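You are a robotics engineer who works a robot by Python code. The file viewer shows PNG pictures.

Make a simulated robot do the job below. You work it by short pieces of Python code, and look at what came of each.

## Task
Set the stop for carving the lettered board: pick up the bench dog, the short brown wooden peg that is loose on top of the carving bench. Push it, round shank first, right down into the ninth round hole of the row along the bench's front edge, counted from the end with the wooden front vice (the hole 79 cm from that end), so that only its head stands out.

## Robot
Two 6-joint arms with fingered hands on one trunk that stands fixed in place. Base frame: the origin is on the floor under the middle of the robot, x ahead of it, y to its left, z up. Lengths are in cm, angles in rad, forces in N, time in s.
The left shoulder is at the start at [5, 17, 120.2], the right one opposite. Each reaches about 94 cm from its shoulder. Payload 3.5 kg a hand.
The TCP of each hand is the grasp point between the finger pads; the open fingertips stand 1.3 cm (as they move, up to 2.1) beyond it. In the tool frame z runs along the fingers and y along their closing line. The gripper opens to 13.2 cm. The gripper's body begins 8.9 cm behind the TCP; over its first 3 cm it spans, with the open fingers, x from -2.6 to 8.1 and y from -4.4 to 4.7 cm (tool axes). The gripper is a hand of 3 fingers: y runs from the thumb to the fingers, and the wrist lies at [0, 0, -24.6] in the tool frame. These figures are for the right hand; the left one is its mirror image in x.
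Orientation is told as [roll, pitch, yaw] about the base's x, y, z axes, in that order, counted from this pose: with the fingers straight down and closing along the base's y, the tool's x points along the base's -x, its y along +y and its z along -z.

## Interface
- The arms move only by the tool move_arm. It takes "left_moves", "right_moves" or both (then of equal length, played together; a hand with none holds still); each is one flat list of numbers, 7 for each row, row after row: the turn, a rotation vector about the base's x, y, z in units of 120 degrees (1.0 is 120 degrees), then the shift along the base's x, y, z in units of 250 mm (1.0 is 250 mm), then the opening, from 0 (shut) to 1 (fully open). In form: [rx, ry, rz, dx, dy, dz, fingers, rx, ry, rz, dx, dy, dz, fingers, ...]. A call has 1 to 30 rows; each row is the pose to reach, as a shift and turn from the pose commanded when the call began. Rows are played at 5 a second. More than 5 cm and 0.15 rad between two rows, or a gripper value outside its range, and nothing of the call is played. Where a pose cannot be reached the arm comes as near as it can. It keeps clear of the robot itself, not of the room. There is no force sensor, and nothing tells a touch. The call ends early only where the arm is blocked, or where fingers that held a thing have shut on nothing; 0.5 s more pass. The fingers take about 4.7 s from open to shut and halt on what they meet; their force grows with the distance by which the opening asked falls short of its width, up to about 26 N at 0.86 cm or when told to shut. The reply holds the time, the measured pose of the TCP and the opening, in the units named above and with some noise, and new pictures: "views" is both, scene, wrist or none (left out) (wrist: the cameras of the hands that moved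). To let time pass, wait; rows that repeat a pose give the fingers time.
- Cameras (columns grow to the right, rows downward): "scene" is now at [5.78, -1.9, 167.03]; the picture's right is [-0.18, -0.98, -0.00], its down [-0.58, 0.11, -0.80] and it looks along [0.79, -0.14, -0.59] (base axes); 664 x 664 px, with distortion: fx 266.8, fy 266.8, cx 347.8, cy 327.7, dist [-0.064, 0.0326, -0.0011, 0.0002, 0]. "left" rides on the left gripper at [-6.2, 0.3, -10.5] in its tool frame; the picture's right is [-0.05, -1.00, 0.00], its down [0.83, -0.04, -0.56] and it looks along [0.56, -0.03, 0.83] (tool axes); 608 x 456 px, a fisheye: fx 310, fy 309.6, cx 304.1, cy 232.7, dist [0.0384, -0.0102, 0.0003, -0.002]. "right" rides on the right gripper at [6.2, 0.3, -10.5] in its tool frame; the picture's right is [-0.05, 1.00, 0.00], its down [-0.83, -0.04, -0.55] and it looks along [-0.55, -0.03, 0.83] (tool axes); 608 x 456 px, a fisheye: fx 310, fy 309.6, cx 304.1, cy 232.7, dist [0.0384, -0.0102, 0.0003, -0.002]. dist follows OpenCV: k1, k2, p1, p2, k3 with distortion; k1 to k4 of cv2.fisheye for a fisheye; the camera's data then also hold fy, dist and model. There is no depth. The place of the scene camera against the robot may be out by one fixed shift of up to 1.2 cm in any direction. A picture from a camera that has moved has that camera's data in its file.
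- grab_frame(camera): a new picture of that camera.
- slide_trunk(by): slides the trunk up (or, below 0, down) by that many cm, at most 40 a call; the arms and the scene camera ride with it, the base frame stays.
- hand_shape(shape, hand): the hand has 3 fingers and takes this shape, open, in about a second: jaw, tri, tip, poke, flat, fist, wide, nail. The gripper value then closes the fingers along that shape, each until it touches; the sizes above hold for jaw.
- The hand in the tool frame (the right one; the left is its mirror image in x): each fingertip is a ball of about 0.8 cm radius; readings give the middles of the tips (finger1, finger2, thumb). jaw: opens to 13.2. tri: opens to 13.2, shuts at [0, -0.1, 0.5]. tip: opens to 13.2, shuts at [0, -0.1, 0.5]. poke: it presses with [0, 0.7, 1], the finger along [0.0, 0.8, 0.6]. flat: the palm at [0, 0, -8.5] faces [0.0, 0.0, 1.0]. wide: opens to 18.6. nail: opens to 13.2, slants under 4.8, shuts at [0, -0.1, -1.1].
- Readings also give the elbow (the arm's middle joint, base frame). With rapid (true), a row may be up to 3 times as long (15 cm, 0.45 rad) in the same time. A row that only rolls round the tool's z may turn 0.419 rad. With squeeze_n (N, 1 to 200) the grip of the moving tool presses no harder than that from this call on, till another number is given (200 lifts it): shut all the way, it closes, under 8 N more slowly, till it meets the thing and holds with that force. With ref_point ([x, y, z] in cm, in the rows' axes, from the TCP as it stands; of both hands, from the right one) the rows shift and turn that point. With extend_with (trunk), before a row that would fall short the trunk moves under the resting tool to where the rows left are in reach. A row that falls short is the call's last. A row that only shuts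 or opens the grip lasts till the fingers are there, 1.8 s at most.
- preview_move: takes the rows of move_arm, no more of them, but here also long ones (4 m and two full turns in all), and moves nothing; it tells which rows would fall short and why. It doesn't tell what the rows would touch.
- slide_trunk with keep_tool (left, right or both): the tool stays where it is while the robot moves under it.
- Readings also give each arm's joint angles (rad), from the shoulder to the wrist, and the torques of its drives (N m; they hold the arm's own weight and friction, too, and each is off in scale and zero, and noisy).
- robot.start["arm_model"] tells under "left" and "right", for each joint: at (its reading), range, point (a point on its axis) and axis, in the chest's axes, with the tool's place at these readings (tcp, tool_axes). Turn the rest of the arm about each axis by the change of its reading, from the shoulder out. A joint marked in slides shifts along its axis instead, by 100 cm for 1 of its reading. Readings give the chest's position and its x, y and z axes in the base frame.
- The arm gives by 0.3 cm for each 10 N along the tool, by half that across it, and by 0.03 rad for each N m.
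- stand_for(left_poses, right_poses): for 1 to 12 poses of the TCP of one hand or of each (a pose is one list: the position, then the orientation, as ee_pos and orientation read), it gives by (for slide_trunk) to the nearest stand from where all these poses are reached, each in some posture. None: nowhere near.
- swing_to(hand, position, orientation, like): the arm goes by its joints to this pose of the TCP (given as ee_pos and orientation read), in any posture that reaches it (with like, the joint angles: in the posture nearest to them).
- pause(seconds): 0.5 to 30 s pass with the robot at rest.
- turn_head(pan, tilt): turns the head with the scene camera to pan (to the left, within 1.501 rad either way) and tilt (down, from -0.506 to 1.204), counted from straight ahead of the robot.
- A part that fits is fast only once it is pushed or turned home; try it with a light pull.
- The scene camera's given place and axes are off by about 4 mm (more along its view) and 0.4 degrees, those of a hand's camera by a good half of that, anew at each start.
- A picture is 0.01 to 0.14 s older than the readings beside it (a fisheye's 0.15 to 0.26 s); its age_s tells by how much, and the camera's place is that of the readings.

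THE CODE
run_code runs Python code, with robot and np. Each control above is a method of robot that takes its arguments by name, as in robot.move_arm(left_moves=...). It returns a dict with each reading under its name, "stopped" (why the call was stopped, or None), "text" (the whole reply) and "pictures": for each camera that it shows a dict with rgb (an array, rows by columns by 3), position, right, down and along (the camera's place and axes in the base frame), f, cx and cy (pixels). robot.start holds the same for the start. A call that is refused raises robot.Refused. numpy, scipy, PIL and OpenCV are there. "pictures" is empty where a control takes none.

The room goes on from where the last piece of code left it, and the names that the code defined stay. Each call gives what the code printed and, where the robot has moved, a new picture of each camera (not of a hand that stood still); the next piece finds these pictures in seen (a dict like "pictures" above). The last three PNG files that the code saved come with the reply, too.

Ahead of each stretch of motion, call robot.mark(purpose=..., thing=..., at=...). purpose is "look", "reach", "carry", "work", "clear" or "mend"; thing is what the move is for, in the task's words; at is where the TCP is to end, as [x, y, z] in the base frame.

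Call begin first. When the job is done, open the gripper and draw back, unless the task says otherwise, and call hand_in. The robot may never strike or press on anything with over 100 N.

Request:
begin()

```text
The code runs in /workdir/runs/start0.
time_s: 0.0
left_ee_pos: [62.81, -10.85, 113.33]
left_orientation: [0.0, 0.0, -0.001]
left_width: 13.18
left_shape: jaw
left_fingertips: [[-1.18, 7.37, 0.51], [1.26, 7.4, 0.42], [0.02, -7.49, 0.36]]
left_joint angles: [-0.449, 1.843, 0.0, 0.244, 0.0, -1.843, 2.019]
left_joint torques: [1.77, 13.4, -0.12, 6.39, -0.05, -0.36, -0.02]
left_elbow: [54.09, -6.69, 135.59]
right_ee_pos: [39.24, -54.36, 113.25]
right_orientation: [0.0, 0.001, 0.0]
right_width: 13.2
right_shape: jaw
right_fingertips: [[1.29, 7.37, 0.5], [-1.16, 7.4, 0.46], [0.08, -7.52, 0.43]]
right_joint angles: [0.827, 1.909, 0.0, 0.117, 0.0, -1.909, -2.398]
right_joint torques: [-0.05, 11.38, 0.77, 7.95, -0.08, -0.1, 0.05]
right_elbow: [33.07, -47.12, 134.46]
trunk travel left (down, up): [-68.7, 2.3]
chest position: [0.11, -0.09, 120.15]
chest axes: [[1.0, 0.0, -0.0008], [0.0, 1.0, 0.0008], [0.0008, -0.0008, 1.0]]
head pan, tilt: [-0.182, 0.635]
at 0 s; pictures: scene, right, left
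```

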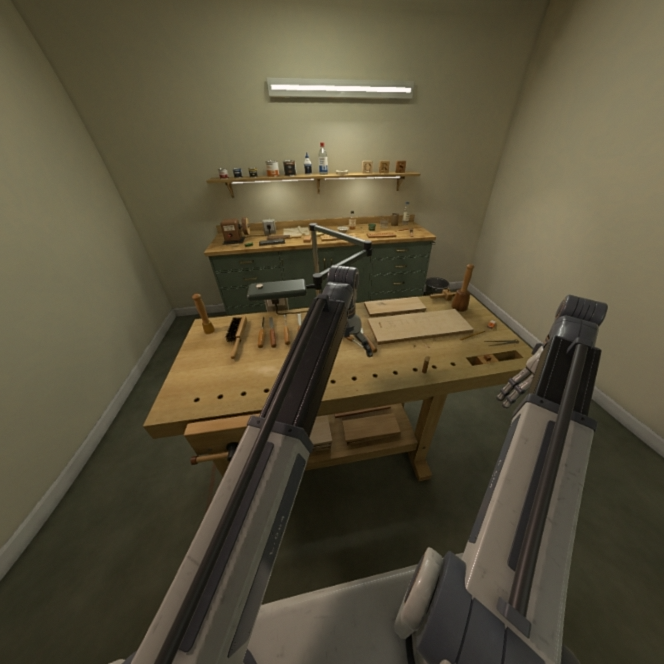

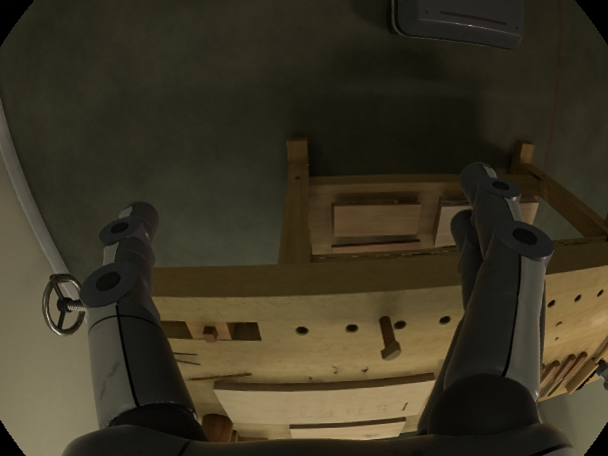

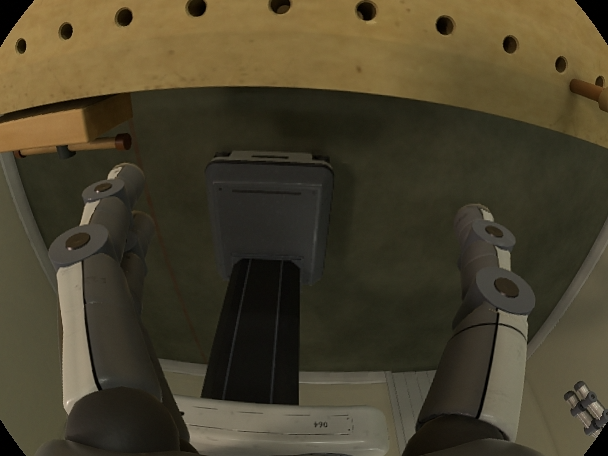

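```python
import cv2, pickle
from PIL import Image
S=robot.start
print(S.keys())
for k,p in S['pictures'].items():
    print(k,{a:b for a,b in p.items() if a!='rgb'})
def crop(p,box,s,name):
    im=Image.fromarray(p['rgb']).crop(box); im=im.resize((im.width*s,im.height*s),Image.BICUBIC); im.save(name)
P0=S['pictures']
crop(P0['scene'],(130,250,550,490),3,'a.png')
crop(P0['right'],(250,250,608,456),4,'b.png')
crop(P0['left'],(0,0,608,200),2,'c.png')
print(S['arm_model'])
```

```text
dict_keys(['stopped', 'text', 'time_s', 'left_ee_pos', 'left_orientation', 'left_width', 'left_shape', 'left_fingertips', 'left_joint angles', 'left_joint torques', 'left_elbow', 'right_ee_pos', 'right_orientation', 'right_width', 'right_shape', 'right_fingertips', 'right_joint angles', 'right_joint torques', 'right_elbow', 'trunk travel left (down, up)', 'chest position', 'chest axes', 'head pan, tilt', 'pictures', 'arm_model'])
scene {'position': array([  5.78,  -1.9 , 167.03]), 'right': array([-1.804e-01, -9.836e-01, -6.000e-04]), 'down': array([-0.5847,  0.1077, -0.8041]), 'along': array([ 0.791 , -0.1447, -0.5945]), 'f': 266.8, 'cx': 347.8, 'cy': 327.7, 'fy': 266.8, 'dist': array([-0.064 ,  0.0326, -0.0011,  0.0002,  0.    ]), 'model': 'radial', 'age_s': 0.069}
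right {'position': array([ 33.1 , -54.  , 123.64]), 'right': array([0.0535, 0.9986, 0.0018]), 'down': array([ 0.8309, -0.0455,  0.5545]), 'along': array([ 0.5538, -0.0282, -0.8321]), 'f': 310.0, 'cx': 304.1, 'cy': 232.7, 'fy': 309.6, 'dist': array([ 0.0384, -0.0102,  0.0003, -0.002 ]), 'model': 'fisheye', 'age_s': 0.231}
left {'position': array([ 69.05, -10.52, 123.74]), 'right': array([ 0.051 , -0.9987, -0.001 ]), 'down': array([-0.8299, -0.043 ,  0.5562]), 'along': array([-0.5556, -0.0276, -0.831 ]), 'f': 310.0, 'cx': 304.1, 'cy': 232.7, 'fy': 309.6, 'dist': array([ 0.0384, -0.0102,  0.0003, -0.002 ]), 'model': 'fisheye', 'age_s': 0.222}
{'left': {'at': [-0.44872, 1.84237, 0.0, 0.2447, 0.0, -1.84237, 2.01952], 'range': [[-1.8675, 1.8675], [0.66323, 2.40855], [0.0, 0.0], [0.0, 0.27925], [-2.86234, 2.86234], [-2.00713, 2.00713], [-3.00197, 3.00197]], 'point': [[4.91, 17.09, -12.93], [4.9, 17.1, 0.07], [30.93, 4.57, 8.15], [53.91, -6.49, 15.28], [53.91, -6.49, 15.28], [62.58, -10.67, 17.97], [62.59, -10.68, 11.47]], 'axis': [[-0.0008, 0.0008, 1.0], [-0.4338, -0.901, 0.0004], [0.0, 0.0, 0.0], [0.8677, -0.4177, 0.2693], [-0.8677, 0.4177, -0.2693], [-0.4338, -0.901, 0.0004], [-0.0009, 0.0008, 1.0]], 'slides': [False, False, False, True, False, False, False], 'tcp': [62.61, -10.69, -6.66], 'tool_axes': [[-1.0, 0.0001, -0.0009], [0.0001, 1.0, -0.0008], [0.0009, -0.0008, -1.0]]}, 'right': {'at': [0.82764, 1.90956, 0.0, 0.11659, -0.00017, -1.90956, -2.39843], 'range': [[-1.8675, 1.8675], [0.66323, 2.40855], [0.0, 0.0], [0.0, 0.27925], [-2.86234, 2.86234], [-2.00713, 2.00713], [-3.00197, 3.00197]], 'point': [[4.91, -16.91, -12.91], [4.9, -16.9, 0.09], [24.04, -37.73, 10.1], [32.74, -47.2, 14.65], [32.74, -47.2, 14.65], [39.12, -54.15, 17.99], [39.13, -54.15, 11.49]], 'axis': [[0.0008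, -0.0008, -1.0], [-0.7363, -0.6766, -0.0001], [0.0, 0.0, 0.0], [0.6379, -0.6942, 0.3335], [0.6379, -0.6942, 0.3335], [-0.7364, -0.6766, 0.0], [0.0008, -0.0009, -1.0]], 'slides': [False, False, False, True, False, False, False], 'tcp': [39.14, -54.17, -6.65], 'tool_axes': [[-1.0, 0.0, -0.0008], [0.0, 1.0, -0.0009], [0.0008, -0.0009, -1.0]]}}
at 0 s; pictures: a.png, b.png, c.png
```

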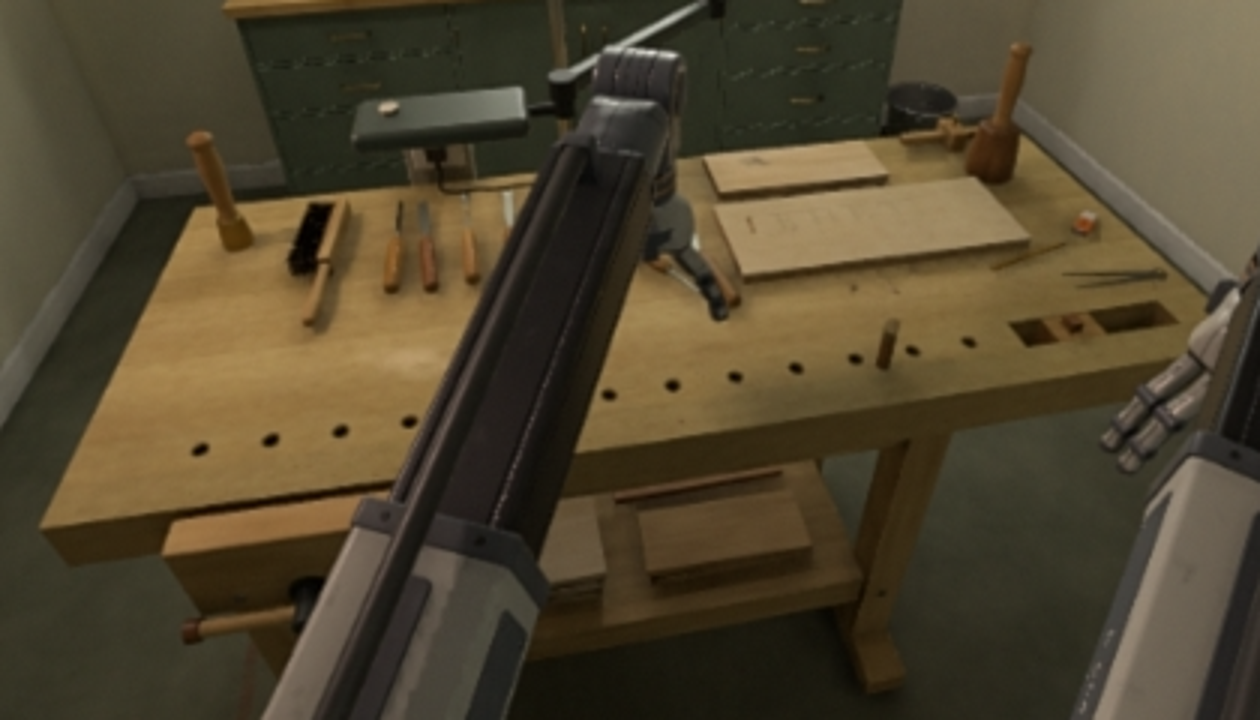

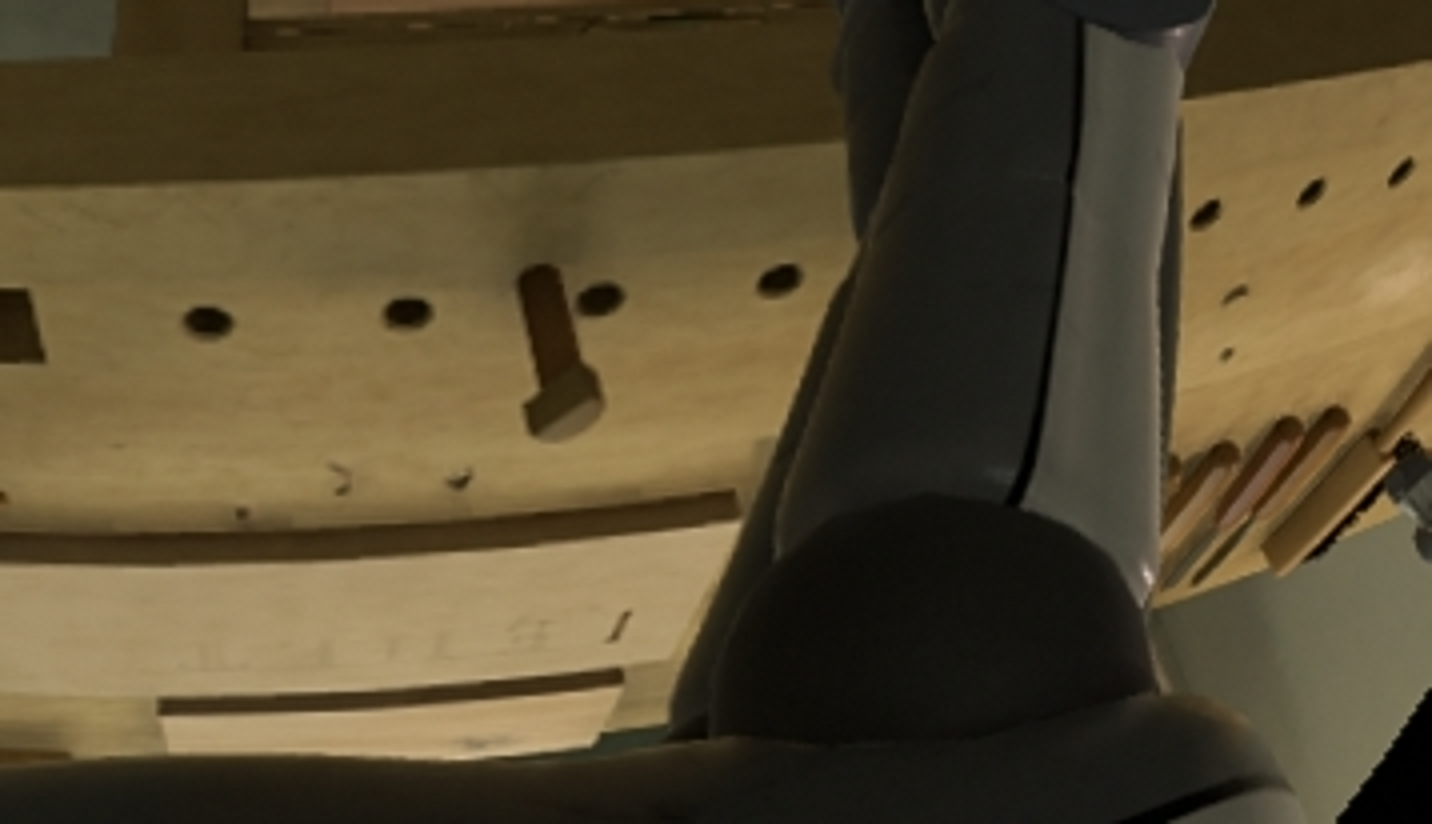

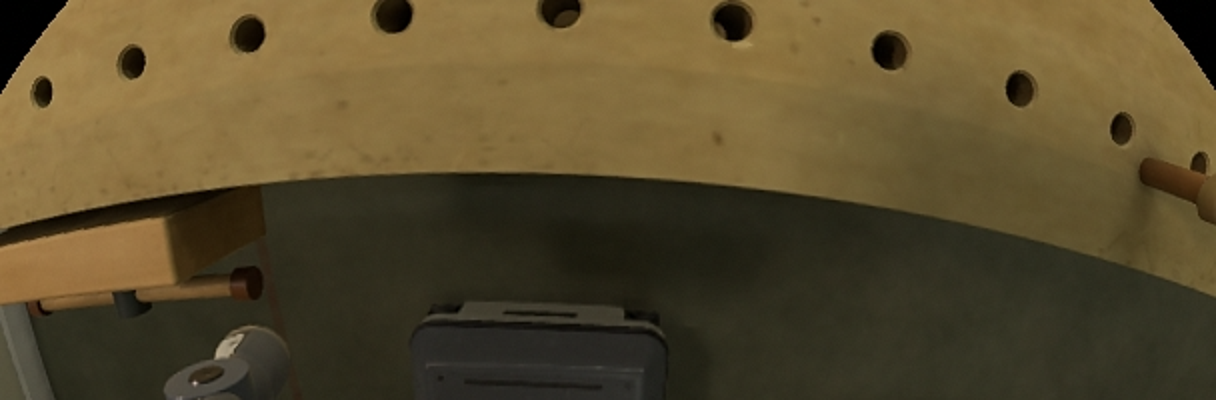

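```python
def Kof(p): return np.array([[p['f'],0,p['cx']],[0,p.get('fy',p['f']),p['cy']],[0,0,1.]])
def Rof(p):
    R=np.stack([p['right'],p['down'],p['along']],1); u,s,v=np.linalg.svd(R); return u@v
def ray(p,uv):
    pts=np.array(uv,float).reshape(-1,1,2)
    if p['model']=='fisheye': n=cv2.fisheye.undistortPoints(pts,Kof(p),np.array(p['dist'],float))
    else: n=cv2.undistortPointsIter(pts,Kof(p),np.array(p['dist'],float),None,None,(3,100,1e-9))
    n=n.reshape(-1,2); d=np.c_[n,np.ones(len(n))]@Rof(p).T
    d/=np.linalg.norm(d,axis=1)[:,None]
    return d if len(d)>1 else d[0]
def proj(p,X):
    X=np.array(X,float).reshape(-1,3); c=(X-p['position'])@Rof(p)
    if p['model']=='fisheye': uv,_=cv2.fisheye.projectPoints(c.reshape(-1,1,3),np.zeros(3),np.zeros(3),Kof(p),np.array(p['dist'],float))
    else: uv,_=cv2.projectPoints(c.reshape(-1,1,3),np.zeros(3),np.zeros(3),Kof(p),np.array(p['dist'],float))
    return uv.reshape(-1,2)
def onz(p,uv,z):
    d=np.atleast_2d(ray(p,uv)); t=(z-p['position'][2])/d[:,2]; X=p['position']+d*t[:,None]
    return X if len(X)>1 else X[0]
def tri(obs):
    A=np.zeros((3,3));b=np.zeros(3)
    for p,uv in obs:
        d=ray(p,uv);M=np.eye(3)-np.outer(d,d);A+=M;b+=M@p['position']
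    X=np.linalg.solve(A,b)
    return X,[np.round(proj(p,X)[0]-uv,1) for p,uv in obs]
def avg(cam,n=8):
    fr=[robot.grab_frame(camera=cam)['pictures'][cam] for i in range(n)]
    p=dict(fr[-1]); p['rgb']=np.mean([f['rgb'].astype(float) for f in fr],0).round().astype(np.uint8)
    for k in ('position','right','down','along'): p[k]=np.mean([f[k] for f in fr],0)
    return p
A0={c:avg(c) for c in ('scene','left','right')}
def blob(p,uv,r=6):
    g=p['rgb'].astype(float).mean(2); u,v=int(round(uv[0])),int(round(uv[1]))
    u0,v0=max(u-r,0),max(v-r,0)
    w=g[v0:v+r+1,u0:u+r+1]; bg=np.percentile(w,75); lo=w.min()
    m=np.clip((bg-w)/(bg-lo)-0.2,0,0.5); yy,xx=np.mgrid[:w.shape[0],:w.shape[1]]
    return np.array([(m*xx).sum()/m.sum()+u0,(m*yy).sum()/m.sum()+v0])
sc={1:(200,449),2:(270,440),3:(340,431),4:(409,422),7:(609,395),8:(672,385),9:(735,377),10:(796,368),11:(855,359),12:(912,351),13:(968,342)}
sc={k:blob(A0['scene'],(130+u/3-.33,250+v/3-.33),4) for k,(u,v) in sc.items()}
lf={3:(42,92),4:(131,62),5:(247,34),6:(392,14),7:(560,10),8:(732,21),9:(890,50),10:(1020,89),11:(1122,128)}
lf={k:np.array([u/2-.25,v/2-.25]) for k,(u,v) in lf.items()}
rt={13:(208,322),12:(408,313),11:(600,299),10:(780,280)}
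rt={k:blob(A0['right'],(250+u/4-.4,250+v/4-.4),7) for k,(u,v) in rt.items()}
for k in range(1,14):
    o=[(A0[c],d[k]) for c,d in (('scene',sc),('left',lf),('right',rt)) if k in d]
    if len(o)>1: X,e=tri(o); print(k,X.round(2),e)
crop(A0['scene'],(395,340,465,390),14,'a.png')
crop(A0['right'],(360,305,420,370),14,'b.png')
crop(A0['left'],(548,50,608,130),12,'c.png')
```

```text
3 [73.39 23.96 92.22] [array([-0.3, -0.4]), array([1.1, 0.4])]
4 [73.33 15.83 92.35] [array([-0.4, -0.4]), array([1.5, 0.6])]
7 [73.12 -8.25 92.61] [array([-0.5, -0.1]), array([2.1, 0.5])]
8 [ 73.25 -16.26  92.47] [array([-0.7,  0.2]), array([2.7, 0.4])]
9 [ 73.32 -24.4   92.22] [array([-0.6,  0.4]), array([2.7, 0.1])]
10 [ 73.21 -32.44  92.14] [array([-0.6,  0.8]), array([1.7, 0.5]), array([-0.5,  1.2])]
11 [ 73.24 -40.54  92.16] [array([-0.6,  0.9]), array([1.6, 0.4]), array([-0.6,  1.3])]
12 [ 72.99 -48.54  92.4 ] [array([-0.1,  0.8]), array([-0.4,  1.8])]
13 [ 72.9  -56.59  92.54] [array([-0.2,  1. ]), array([-0.7,  2.3])]
at 0 s; pictures: a.png, b.png, c.png
```

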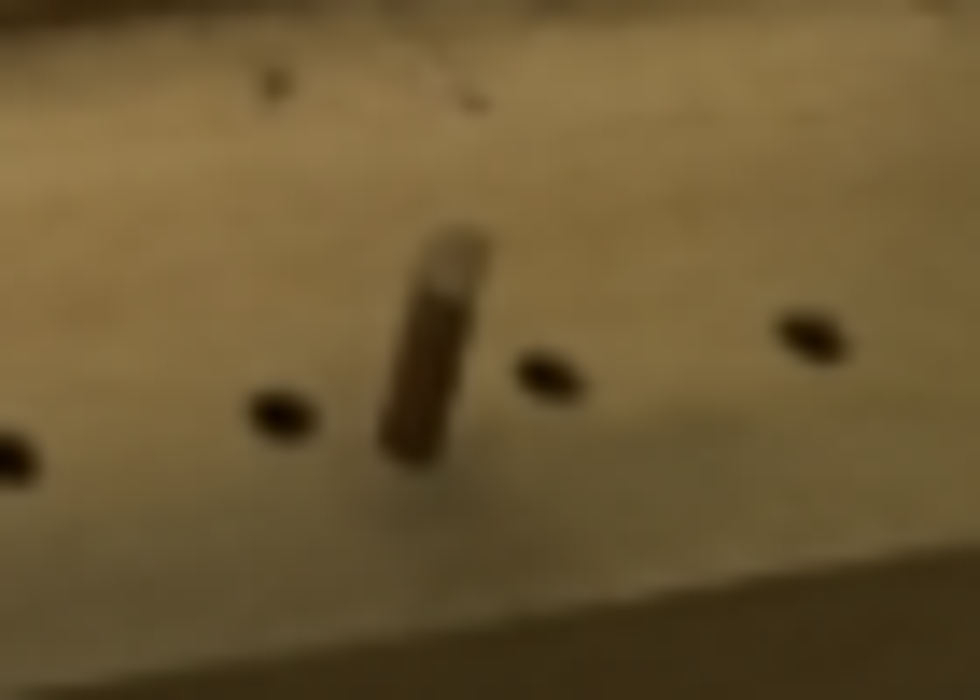

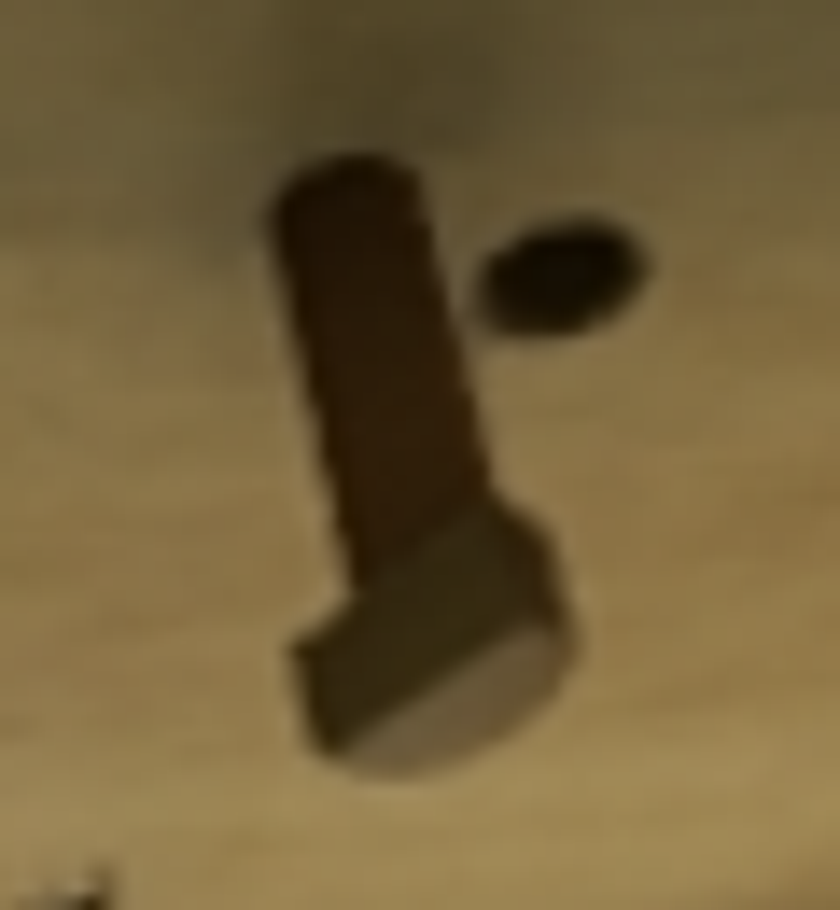

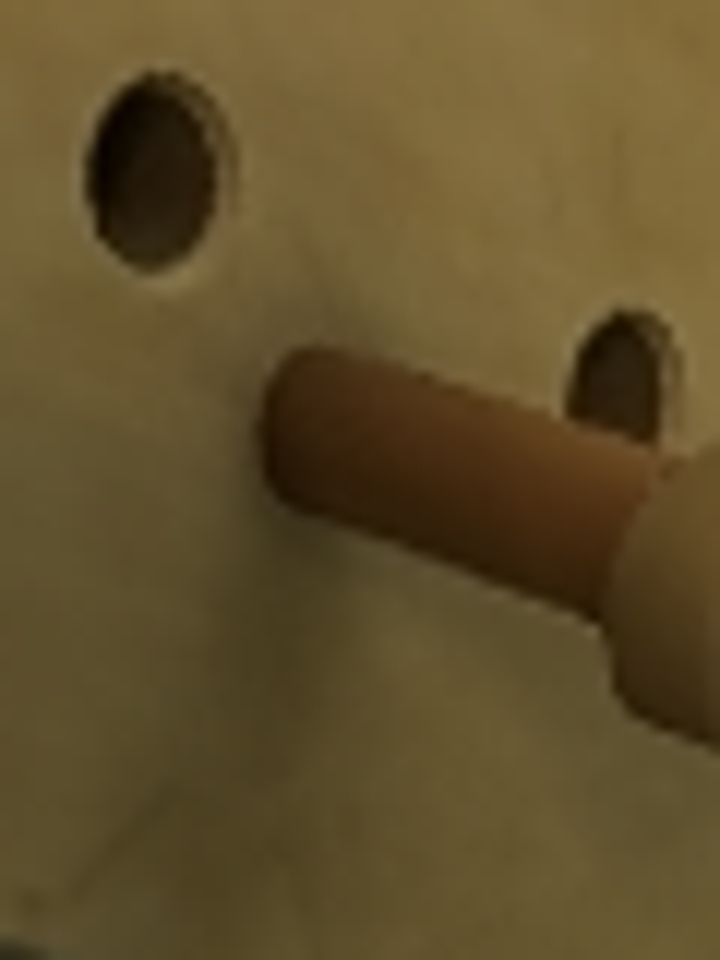

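```python
ps,pl,pr=A0['scene'],A0['left'],A0['right']
print('scene holes');print(onz(ps,list(sc.values()),92.2).round(2))
print('corners',onz(ps,[(130+43/3,250+526/3),(130+194/3,250+208/3)],92.2).round(1))
print('left');print(onz(pl,list(lf.values()),92.2).round(2))
print('right');print(onz(pr,list(rt.values()),92.2).round(2))
def c2(box,s,x,y): return (box[0]+(x+.5)/s-.5,box[1]+(y+.5)/s-.5)
bs,br,bl=(395,340),(360,305),(548,50)
print('foot',tri([(ps,c2(bs,14,412,445)),(pr,c2(br,14,347,200)),(pl,c2(bl,12,310,430))]))
print(onz(pr,c2(br,14,347,200),92.2),onz(pl,c2(bl,12,310,430),92.2),onz(ps,c2(bs,14,412,445),92.2))
print('top',tri([(ps,c2(bs,14,455,260)),(pr,c2(br,14,452,700))]))
for z in (99.5,100,100.5,101):
    print(z,onz(pr,[c2(br,14,*q) for q in [(335,755),(535,625),(572,655),(540,715),(470,765),(400,782)]],z).round(2)[:,:2].tolist())
def crop2(p,box,s,name,g=0.6,gain=1.0):
    a=np.array(Image.fromarray(p['rgb']).crop(box).resize(((box[2]-box[0])*s,(box[3]-box[1])*s),Image.LANCZOS)).astype(float)/255
    Image.fromarray((np.clip(a*gain,0,1)**g*255).astype(np.uint8)).save(name)
crop2(pr,(370,330,410,365),24,'a.png',0.6,1.5)
crop2(ps,(412,350,442,380),28,'b.png',0.6,1.5)
```

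```text
scene holes
[[ 73.17  39.91  92.2 ]
 [ 73.23  31.91  92.2 ]
 [ 73.22  23.84  92.2 ]
 [ 73.25  15.71  92.2 ]
 [ 73.42  -8.48  92.2 ]
 [ 73.52 -16.57  92.2 ]
 [ 73.49 -24.69  92.2 ]
 [ 73.51 -32.76  92.2 ]
 [ 73.63 -40.93  92.2 ]
 [ 73.57 -48.89  92.2 ]
 [ 73.7  -57.18  92.2 ]]
corners [[ 65.1  53.9  92.2]
 [126.1  54.3  92.2]]
left
[[ 7.350e+01  2.419e+01  9.220e+01]
 [ 7.347e+01  1.618e+01  9.220e+01]
 [ 7.342e+01  8.140e+00  9.220e+01]
 [ 7.335e+01  7.000e-02  9.220e+01]
 [ 7.322e+01 -8.020e+00  9.220e+01]
 [ 7.328e+01 -1.604e+01  9.220e+01]
 [ 7.327e+01 -2.411e+01  9.220e+01]
 [ 7.319e+01 -3.215e+01  9.220e+01]
 [ 7.320e+01 -4.022e+01  9.220e+01]]
right
[[ 72.74 -56.47  92.2 ]
 [ 72.77 -48.46  92.2 ]
 [ 72.85 -40.51  92.2 ]
 [ 72.82 -32.47  92.2 ]]
foot (array([ 71.27251016, -43.43129224,  92.36464552]), [array([-0.8,  1.1]), array([-0.9,  1.7]), array([1.9, 0.6])])
[ 71.07366565 -43.27978037  92.2       ] [ 71.26487057 -43.23279442  92.2       ] [ 71.9289651  -44.05844884  92.2       ]
top (array([ 71.2328471 , -43.57037045,  99.3895462 ]), [array([-0.2,  1. ]), array([-0.7,  2.6])])
99.5 [[71.22, -44.72], [69.17, -42.96], [69.78, -42.47], [70.84, -42.63], [71.67, -43.23], [71.87, -43.95]]
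100 [[70.43, -44.91], [68.42, -43.19], [69.02, -42.71], [70.06, -42.86], [70.87, -43.46], [71.06, -44.16]]
100.5 [[69.64, -45.11], [67.67, -43.42], [68.26, -42.95], [69.28, -43.1], [70.07, -43.68], [70.26, -44.36]]
101 [[68.85, -45.3], [66.93, -43.65], [67.5, -43.19], [68.5, -43.33], [69.27, -43.9], [69.46, -44.57]]
at 0 s; pictures: a.png, b.png
```

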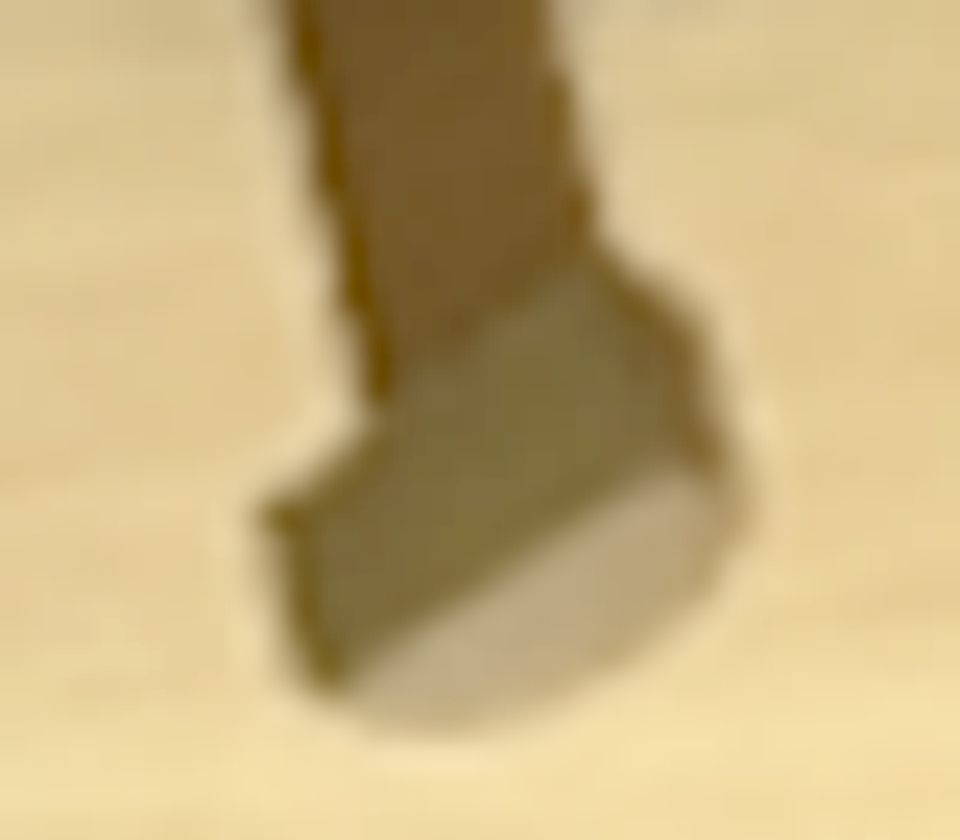

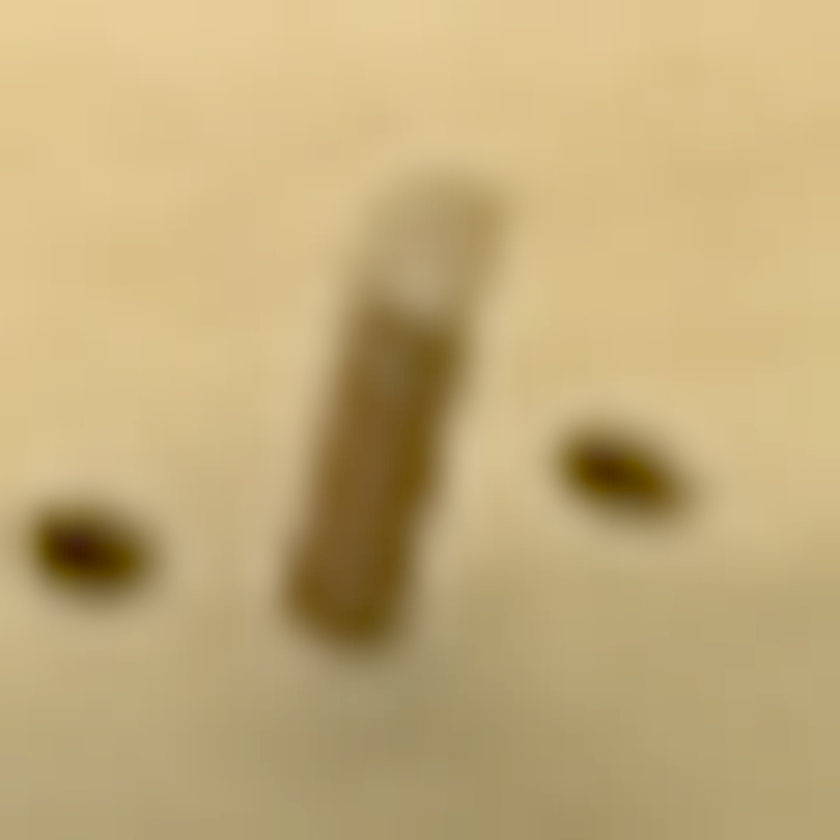

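```python
from scipy.spatial.transform import Rotation as Ro, Slerp
from scipy.optimize import least_squares
np.set_printoptions(suppress=True,precision=3,linewidth=160)
b2=(370,330)
for z in (97.2,97.5,97.8): print('bottom',z,onz(pr,[c2(b2,24,*q) for q in [(250,510),(590,240),(700,320)]],z)[:,:2].round(2).tolist())
for z in (98.7,99,99.3): print('top',z,onz(pr,[c2(b2,24,*q) for q in [(320,705),(675,460),(755,505),(690,610),(560,700),(440,742)]],z)[:,:2].round(2).tolist())
R0=np.diag([-1.,1,-1])
def Rt(yaw,lean): return Ro.from_euler('z',yaw,degrees=True).as_matrix()@Ro.from_euler('y',-lean,degrees=True).as_matrix()@R0
def Rrpy(o): return Ro.from_euler('xyz',o).as_matrix()@R0
def rpy(R): return Ro.from_matrix(R@R0.T).as_euler('xyz')
cmd={h:[np.array(S[h+'_ee_pos'],float),Rrpy(S[h+'_orientation']),1.0] for h in ('left','right')}
def rows(h,poses):
    p0,Rc,_=cmd[h]; out=[]
    for p,R,g in poses:
        out+=list(Ro.from_matrix(R@Rc.T).as_rotvec()/np.radians(120))+list((np.array(p)-p0)/25)+[g]
    return [float(x) for x in out]
def path(h,p1,R1,g1,n,via=None,start=None):
    p0,Rc,g0=start or cmd[h]; sl=Slerp([0,1],Ro.from_matrix([Rc,R1])); out=[]; p1=np.array(p1,float)
    for i in range(1,n+1):
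        t=i/n; s=0.5*t+0.5*(3*t*t-2*t**3) if n<5 else 0.2*t+0.8*(3*t*t-2*t**3)
        p=p0+(p1-p0)*s if via is None else (1-s)**2*p0+2*s*(1-s)*np.array(via)+s*s*p1
        out.append((p,sl(s).as_matrix(),g0+(g1-g0)*t))
    return out
Rg=Rt(-40,7); print(Rg)
pp=path('right',[70.3,-42.6,106],Rg,0.45,14,via=[60,-46,115])
pp2=pp+[([71.2,-43.3,99],Rg,.45),([71.2,-43.3,102],Rg,.45),([73.2,-24.2,102],Rt(0,7),.2),([73.2,-24.2,94],Rt(0,7),.2)]
print(robot.preview_move(right_moves=rows('right',pp2))['text'])
pp2=pp+[([71.2,-43.3,99],Rg,.45),([71.2,-43.3,102],Rg,.45),([73.2,-24.2,102],Rg,.2),([73.2,-24.2,94],Rg,.2)]
print(robot.preview_move(right_moves=rows('right',pp2))['text'])
```

```text
bottom 97.2 [[72.58, -44.69], [69.97, -42.89], [70.94, -42.04]]
bottom 97.5 [[72.13, -44.79], [69.56, -43.02], [70.51, -42.17]]
bottom 97.8 [[71.68, -44.9], [69.14, -43.14], [70.08, -42.31]]
top 98.7 [[72.59, -44.49], [70.23, -42.63], [70.81, -42.03], [71.91, -42.25], [72.8, -42.94], [73.16, -43.65]]
top 99 [[72.11, -44.61], [69.79, -42.77], [70.36, -42.18], [71.44, -42.4], [72.32, -43.07], [72.68, -43.78]]
top 99.3 [[71.64, -44.72], [69.34, -42.9], [69.9, -42.32], [70.98, -42.54], [71.85, -43.21], [72.19, -43.9]]
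[[-0.76   0.643  0.093]
 [ 0.638  0.766 -0.078]
 [-0.122  0.    -0.993]]
every row is in reach
right fingertips at the last pose, as now bent (base frame): [[72.1, -16.7, 93.5], [74.4, -16.7, 93.8], [73.2, -31.6, 93.8]]
right hand would fall short: row 18 (row 18: the arm would meet the other arm; short by 0.6 cm and 0.0 rad; another posture of the arm reaches the last pose; with extend_with the robot looks for a place from which the rows are in reach)
right fingertips at the last pose, as now bent (base frame): [[77.1, -17.7, 93.5], [78.9, -19.2, 93.8], [68.4, -29.9, 93.8]]
at 0 s; pictures: scene
```

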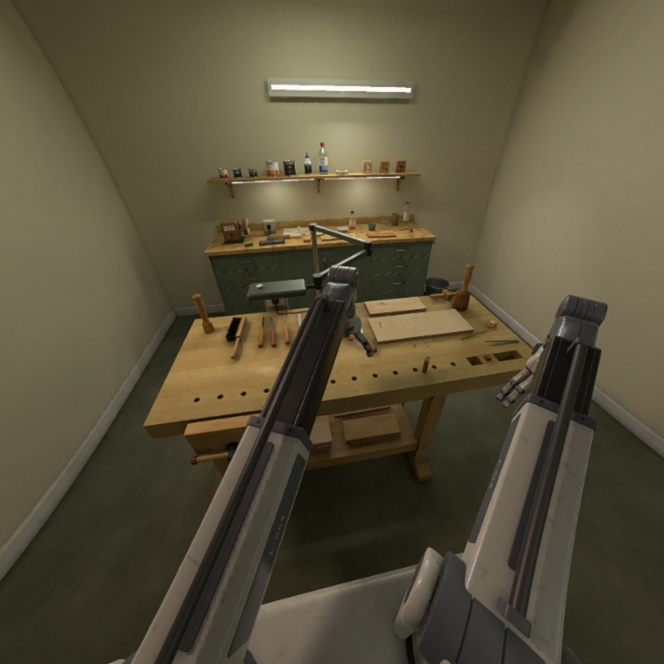

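```python
log=[]
def go(right=None,left=None,**kw):
    a={}
    if right: a['right_moves']=rows('right',right)
    if left: a['left_moves']=rows('left',left)
    r=robot.move_arm(**a,**kw)
    if right: cmd['right']=[np.array(right[-1][0],float),right[-1][1],right[-1][2]]
    if left: cmd['left']=[np.array(left[-1][0],float),left[-1][1],left[-1][2]]
    print(r['stopped']);print(r['text']); log.append(r); return r
pre=np.array([71.15,-43.3,99.2])-6*Rg[:,2]
robot.mark(purpose='reach',thing='bench dog',at=[float(x) for x in pre])
r=go(path('right',pre,Rg,0.42,16,via=[64,-44,114]),path('left',[62.8,-0.85,113.33],cmd['left'][1],1.0,16))
A1={c:avg(c) for c in ('scene','left','right')}
crop2(A1['right'],(0,0,608,456),2,'a.png',0.8,1.2)
```

```text
None
time_s: 4.3
left_ee_pos: [62.61, -0.78, 113.4]
left_orientation: [0.002, 0.002, -0.001]
left_width: 13.18
left_shape: jaw
left_fingertips: [[-1.18, 7.37, 0.51], [1.26, 7.4, 0.42], [0.02, -7.49, 0.36]]
left_joint angles: [-0.3, 1.861, 0.0, 0.208, 0.0, -1.861, 1.869]
left_joint torques: [1.13, 12.83, -0.41, 6.58, -0.06, -0.39, -0.07]
left_elbow: [53.38, 2.3, 135.13]
right_ee_pos: [70.55, -42.65, 105.37]
right_orientation: [0.002, -0.124, -0.698]
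right_width: 5.58
right_shape: jaw
right_fingertips: [[1.12, 3.47, 0.5], [-1.18, 3.51, 0.5], [0.04, -3.66, 0.4]]
right_joint angles: [0.358, 1.714, 0.0, 0.26, -0.04, -1.597, -1.234]
right_joint torques: [-0.25, 15.89, 0.93, 3.53, -0.07, 0.06, 0.01]
right_elbow: [58.88, -37.3, 128.59]
left joints allow a turn about the tool's z of: [4.887, -1.047]
right joints allow a turn about the tool's z of: [4.189, -1.745]
trunk travel left (down, up): [-68.7, 2.3]
chest position: [0.14, -0.05, 120.15]
chest axes: [[1.0, 0.0, -0.0011], [0.0, 1.0, 0.0005], [0.0011, -0.0005, 1.0]]
head pan, tilt: [-0.182, 0.635]
at 4 s; pictures: scene, right, left, a.png
```

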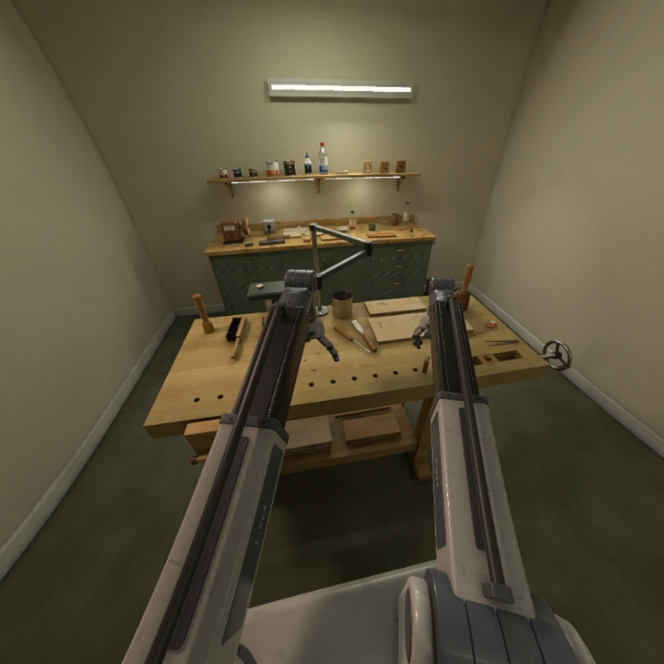

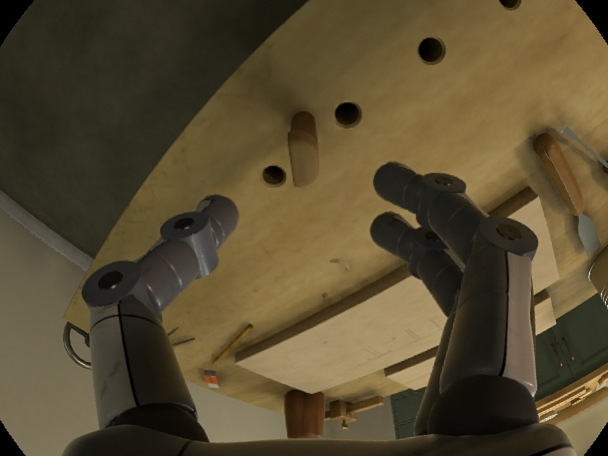

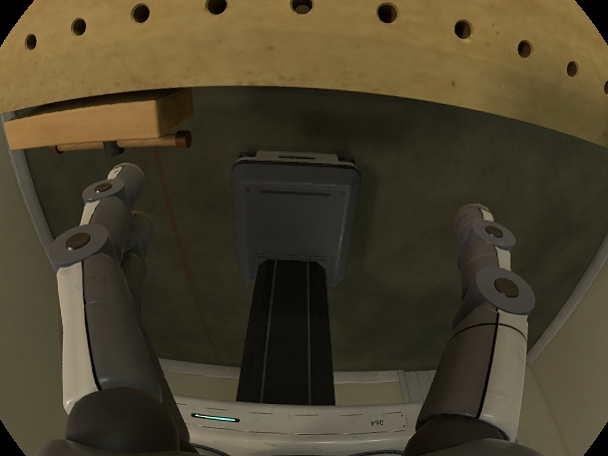

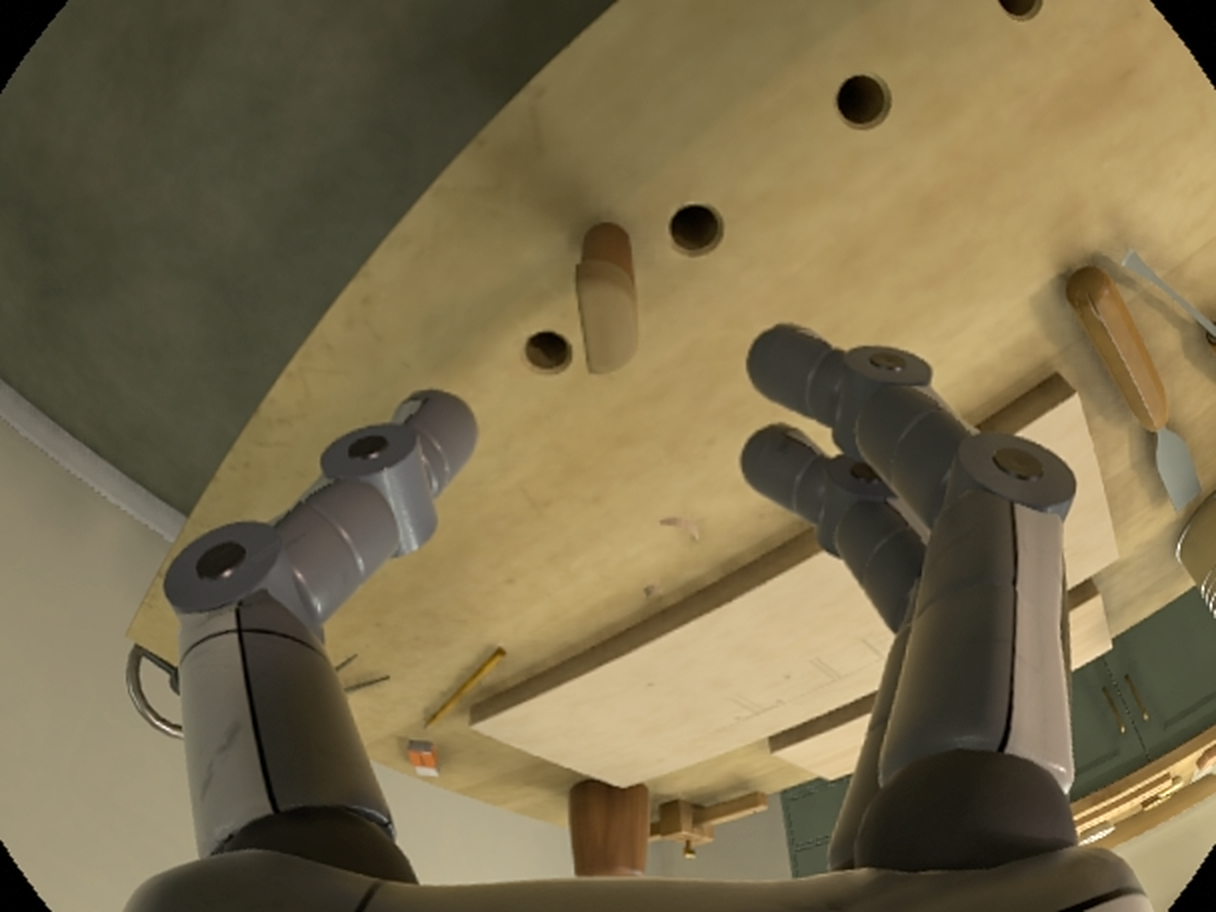

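```python
p1=A1['right']
def crop3(p,box,s,name,lo=None,hi=None,pts=None):
    a=np.array(Image.fromarray(p['rgb']).crop(box).resize(((box[2]-box[0])*s,(box[3]-box[1])*s),Image.BICUBIC)).astype(float)
    lo=np.percentile(a,1,axis=(0,1)) if lo is None else lo; hi=np.percentile(a,99.8,axis=(0,1)) if hi is None else hi
    a=np.ascontiguousarray((np.clip((a-lo)/(hi-lo),0,1)*255).astype(np.uint8))
    if pts is not None:
        for u,v in pts: cv2.circle(a,(int(round((u-box[0]+.5)*s-.5)),int(round((v-box[1]+.5)*s-.5))),1,(255,0,0),-1)
    Image.fromarray(a).save(name)
crop3(p1,(255,95,370,195),10,'a.png')
crop3(p1,(280,120,330,195),14,'b.png')
print(p1['position'],Rof(p1))
```

```text
[ 65.11 -37.68 114.89] [[ 0.68   0.553  0.481]
 [ 0.733 -0.519 -0.439]
 [ 0.007  0.652 -0.759]]
at 4 s; pictures: a.png, b.png
```

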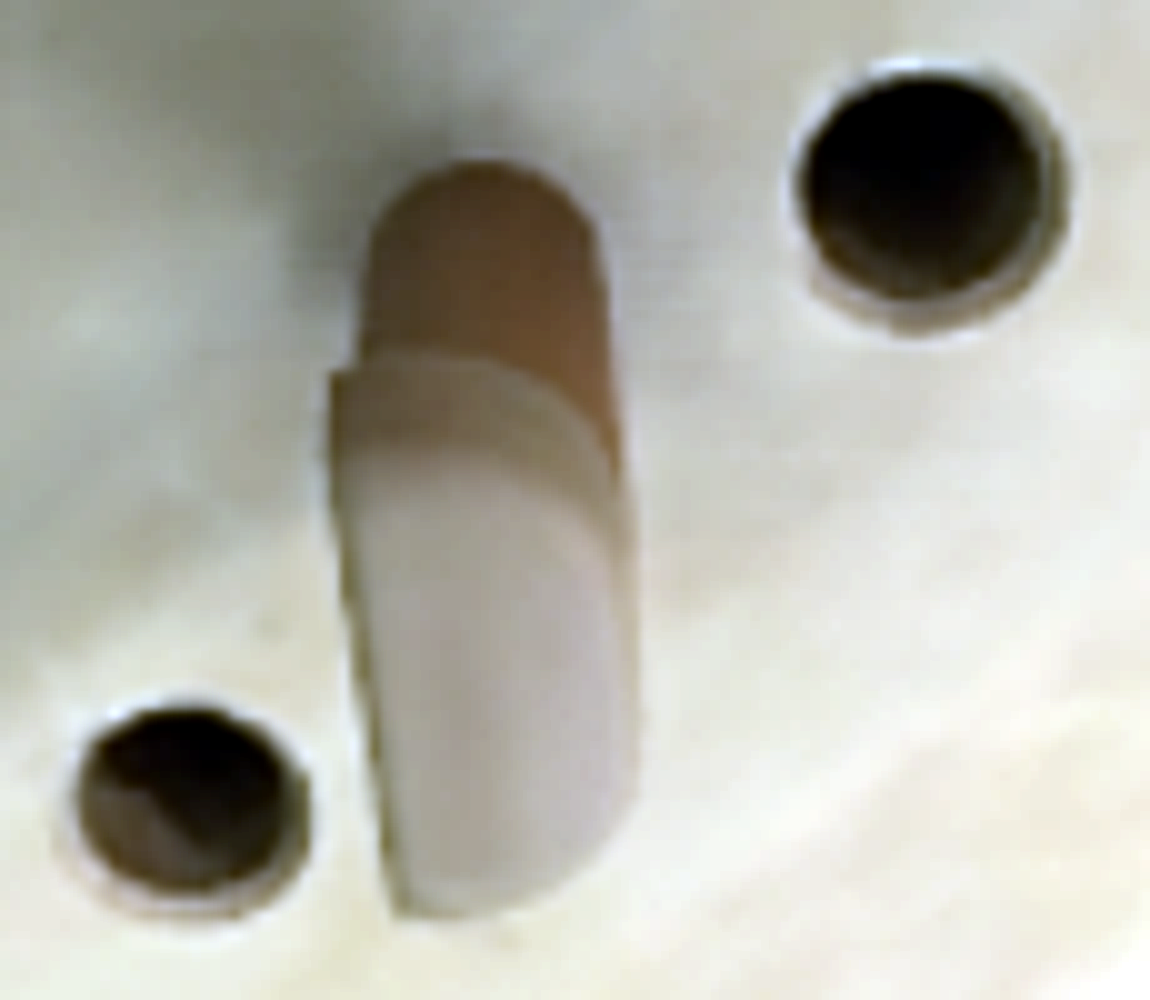

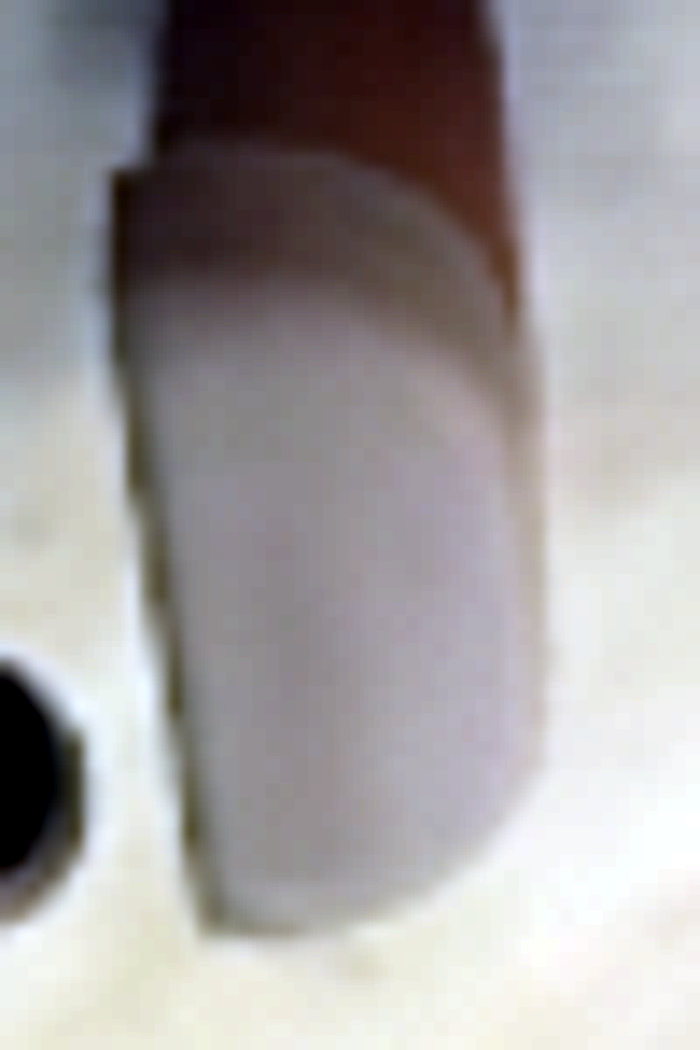

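```python
ba=(255,95); bb=(280,120)
print('h11',tri([(pr,rt[11]),(p1,c2(ba,10,930,198))]))
print('h12',tri([(pr,rt[12]),(p1,c2(ba,10,185,808))]))
print('far top corner',tri([(pr,c2(b2,24,315,700)),(p1,c2(bb,14,200,935))]))
print('near bottom corner',tri([(pr,c2(b2,24,590,240)),(p1,c2(bb,14,112,172))]))
print('near top corner',tri([(pr,c2(b2,24,675,460)),(p1,c2(bb,14,125,310))]))
print('foot',tri([(pr,c2(br,14,347,200)),(p1,c2(ba,10,483,262))]))
out=[(125,310),(200,280),(290,275),(380,305),(460,370),(510,450),(535,650),(540,760),(490,840),(400,905),(300,935),(205,935),(170,650)]
e1=np.array([np.cos(np.radians(-40)),np.sin(np.radians(-40)),0]);e2=np.array([-e1[1],e1[0],0])
for z in (99,):
    X=onz(p1,[c2(bb,14,*q) for q in out],z)-[71.15,-43.3,0]; print(np.c_[X@e1,X@e2].round(2))
out2=[(112,172),(200,145),(290,145),(380,172),(460,235),(515,310),(545,400),(545,550)]
X=onz(p1,[c2(bb,14,*q) for q in out2],97.5)-[71.15,-43.3,0]; print(np.c_[X@e1,X@e2].round(2))
X=onz(p1,[c2(ba,10,*q) for q in [(483,162),(372,240),(597,240),(420,185),(550,183)]],92.3)-[71.15,-43.3,0]; print(np.c_[X@e1,X@e2].round(2))
# fingertips vs model
Rm=Rrpy(r['right_orientation']); T=np.array(r['right_ee_pos'])+np.array(r['right_fingertips'])@Rm.T
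pts=[]
for t in T:
    d=t-p1['position']; d/=np.linalg.norm(d); a=np.cross(d,[0,0,1]);a/=np.linalg.norm(a);b=np.cross(d,a)
    pts+=list(proj(p1,[t+0.8*(a*np.cos(q)+b*np.sin(q)) for q in np.linspace(0,6.28,60)]))
crop3(p1,(180,140,440,270),5,'a.png',pts=pts)
```

```text
h11 (array([ 73.184, -40.415,  91.948]), [array([-0.1,  0.1]), array([ 0.1, -0.2])])
h12 (array([ 73.1  , -48.45 ,  91.979]), [array([-0.2,  0.2]), array([ 0.1, -0.6])])
far top corner (array([ 71.977, -44.718,  99.102]), [array([-0.3,  0.3]), array([ 0.2, -1.1])])
near bottom corner (array([ 69.657, -43.047,  97.476]), [array([-0.3,  0.3]), array([ 0.2, -1.1])])
near top corner (array([ 69.658, -42.883,  99.148]), [array([-0.4,  0.4]), array([ 0.3, -1.5])])
foot (array([ 71.238, -43.262,  92.087]), [array([-0.1,  0.1]), array([ 0.1, -0.4])])
[[-1.26 -0.67]
 [-1.37 -0.37]
 [-1.37 -0.02]
 [-1.22  0.33]
 [-0.92  0.63]
 [-0.56  0.82]
 [ 0.36  0.9 ]
 [ 0.89  0.91]
 [ 1.27  0.68]
 [ 1.58  0.29]
 [ 1.71 -0.15]
 [ 1.68 -0.56]
 [ 0.28 -0.6 ]]
[[-1.25 -0.78]
 [-1.35 -0.4 ]
 [-1.33 -0.02]
 [-1.18  0.35]
 [-0.87  0.68]
 [-0.51  0.9 ]
 [-0.07  1.02]
 [ 0.67  1.  ]]
[[-0.81  0.12]
 [-0.23 -0.75]
 [-0.14  0.95]
 [-0.65 -0.36]
 [-0.62  0.61]]
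at 4 s; pictures: a.png
```

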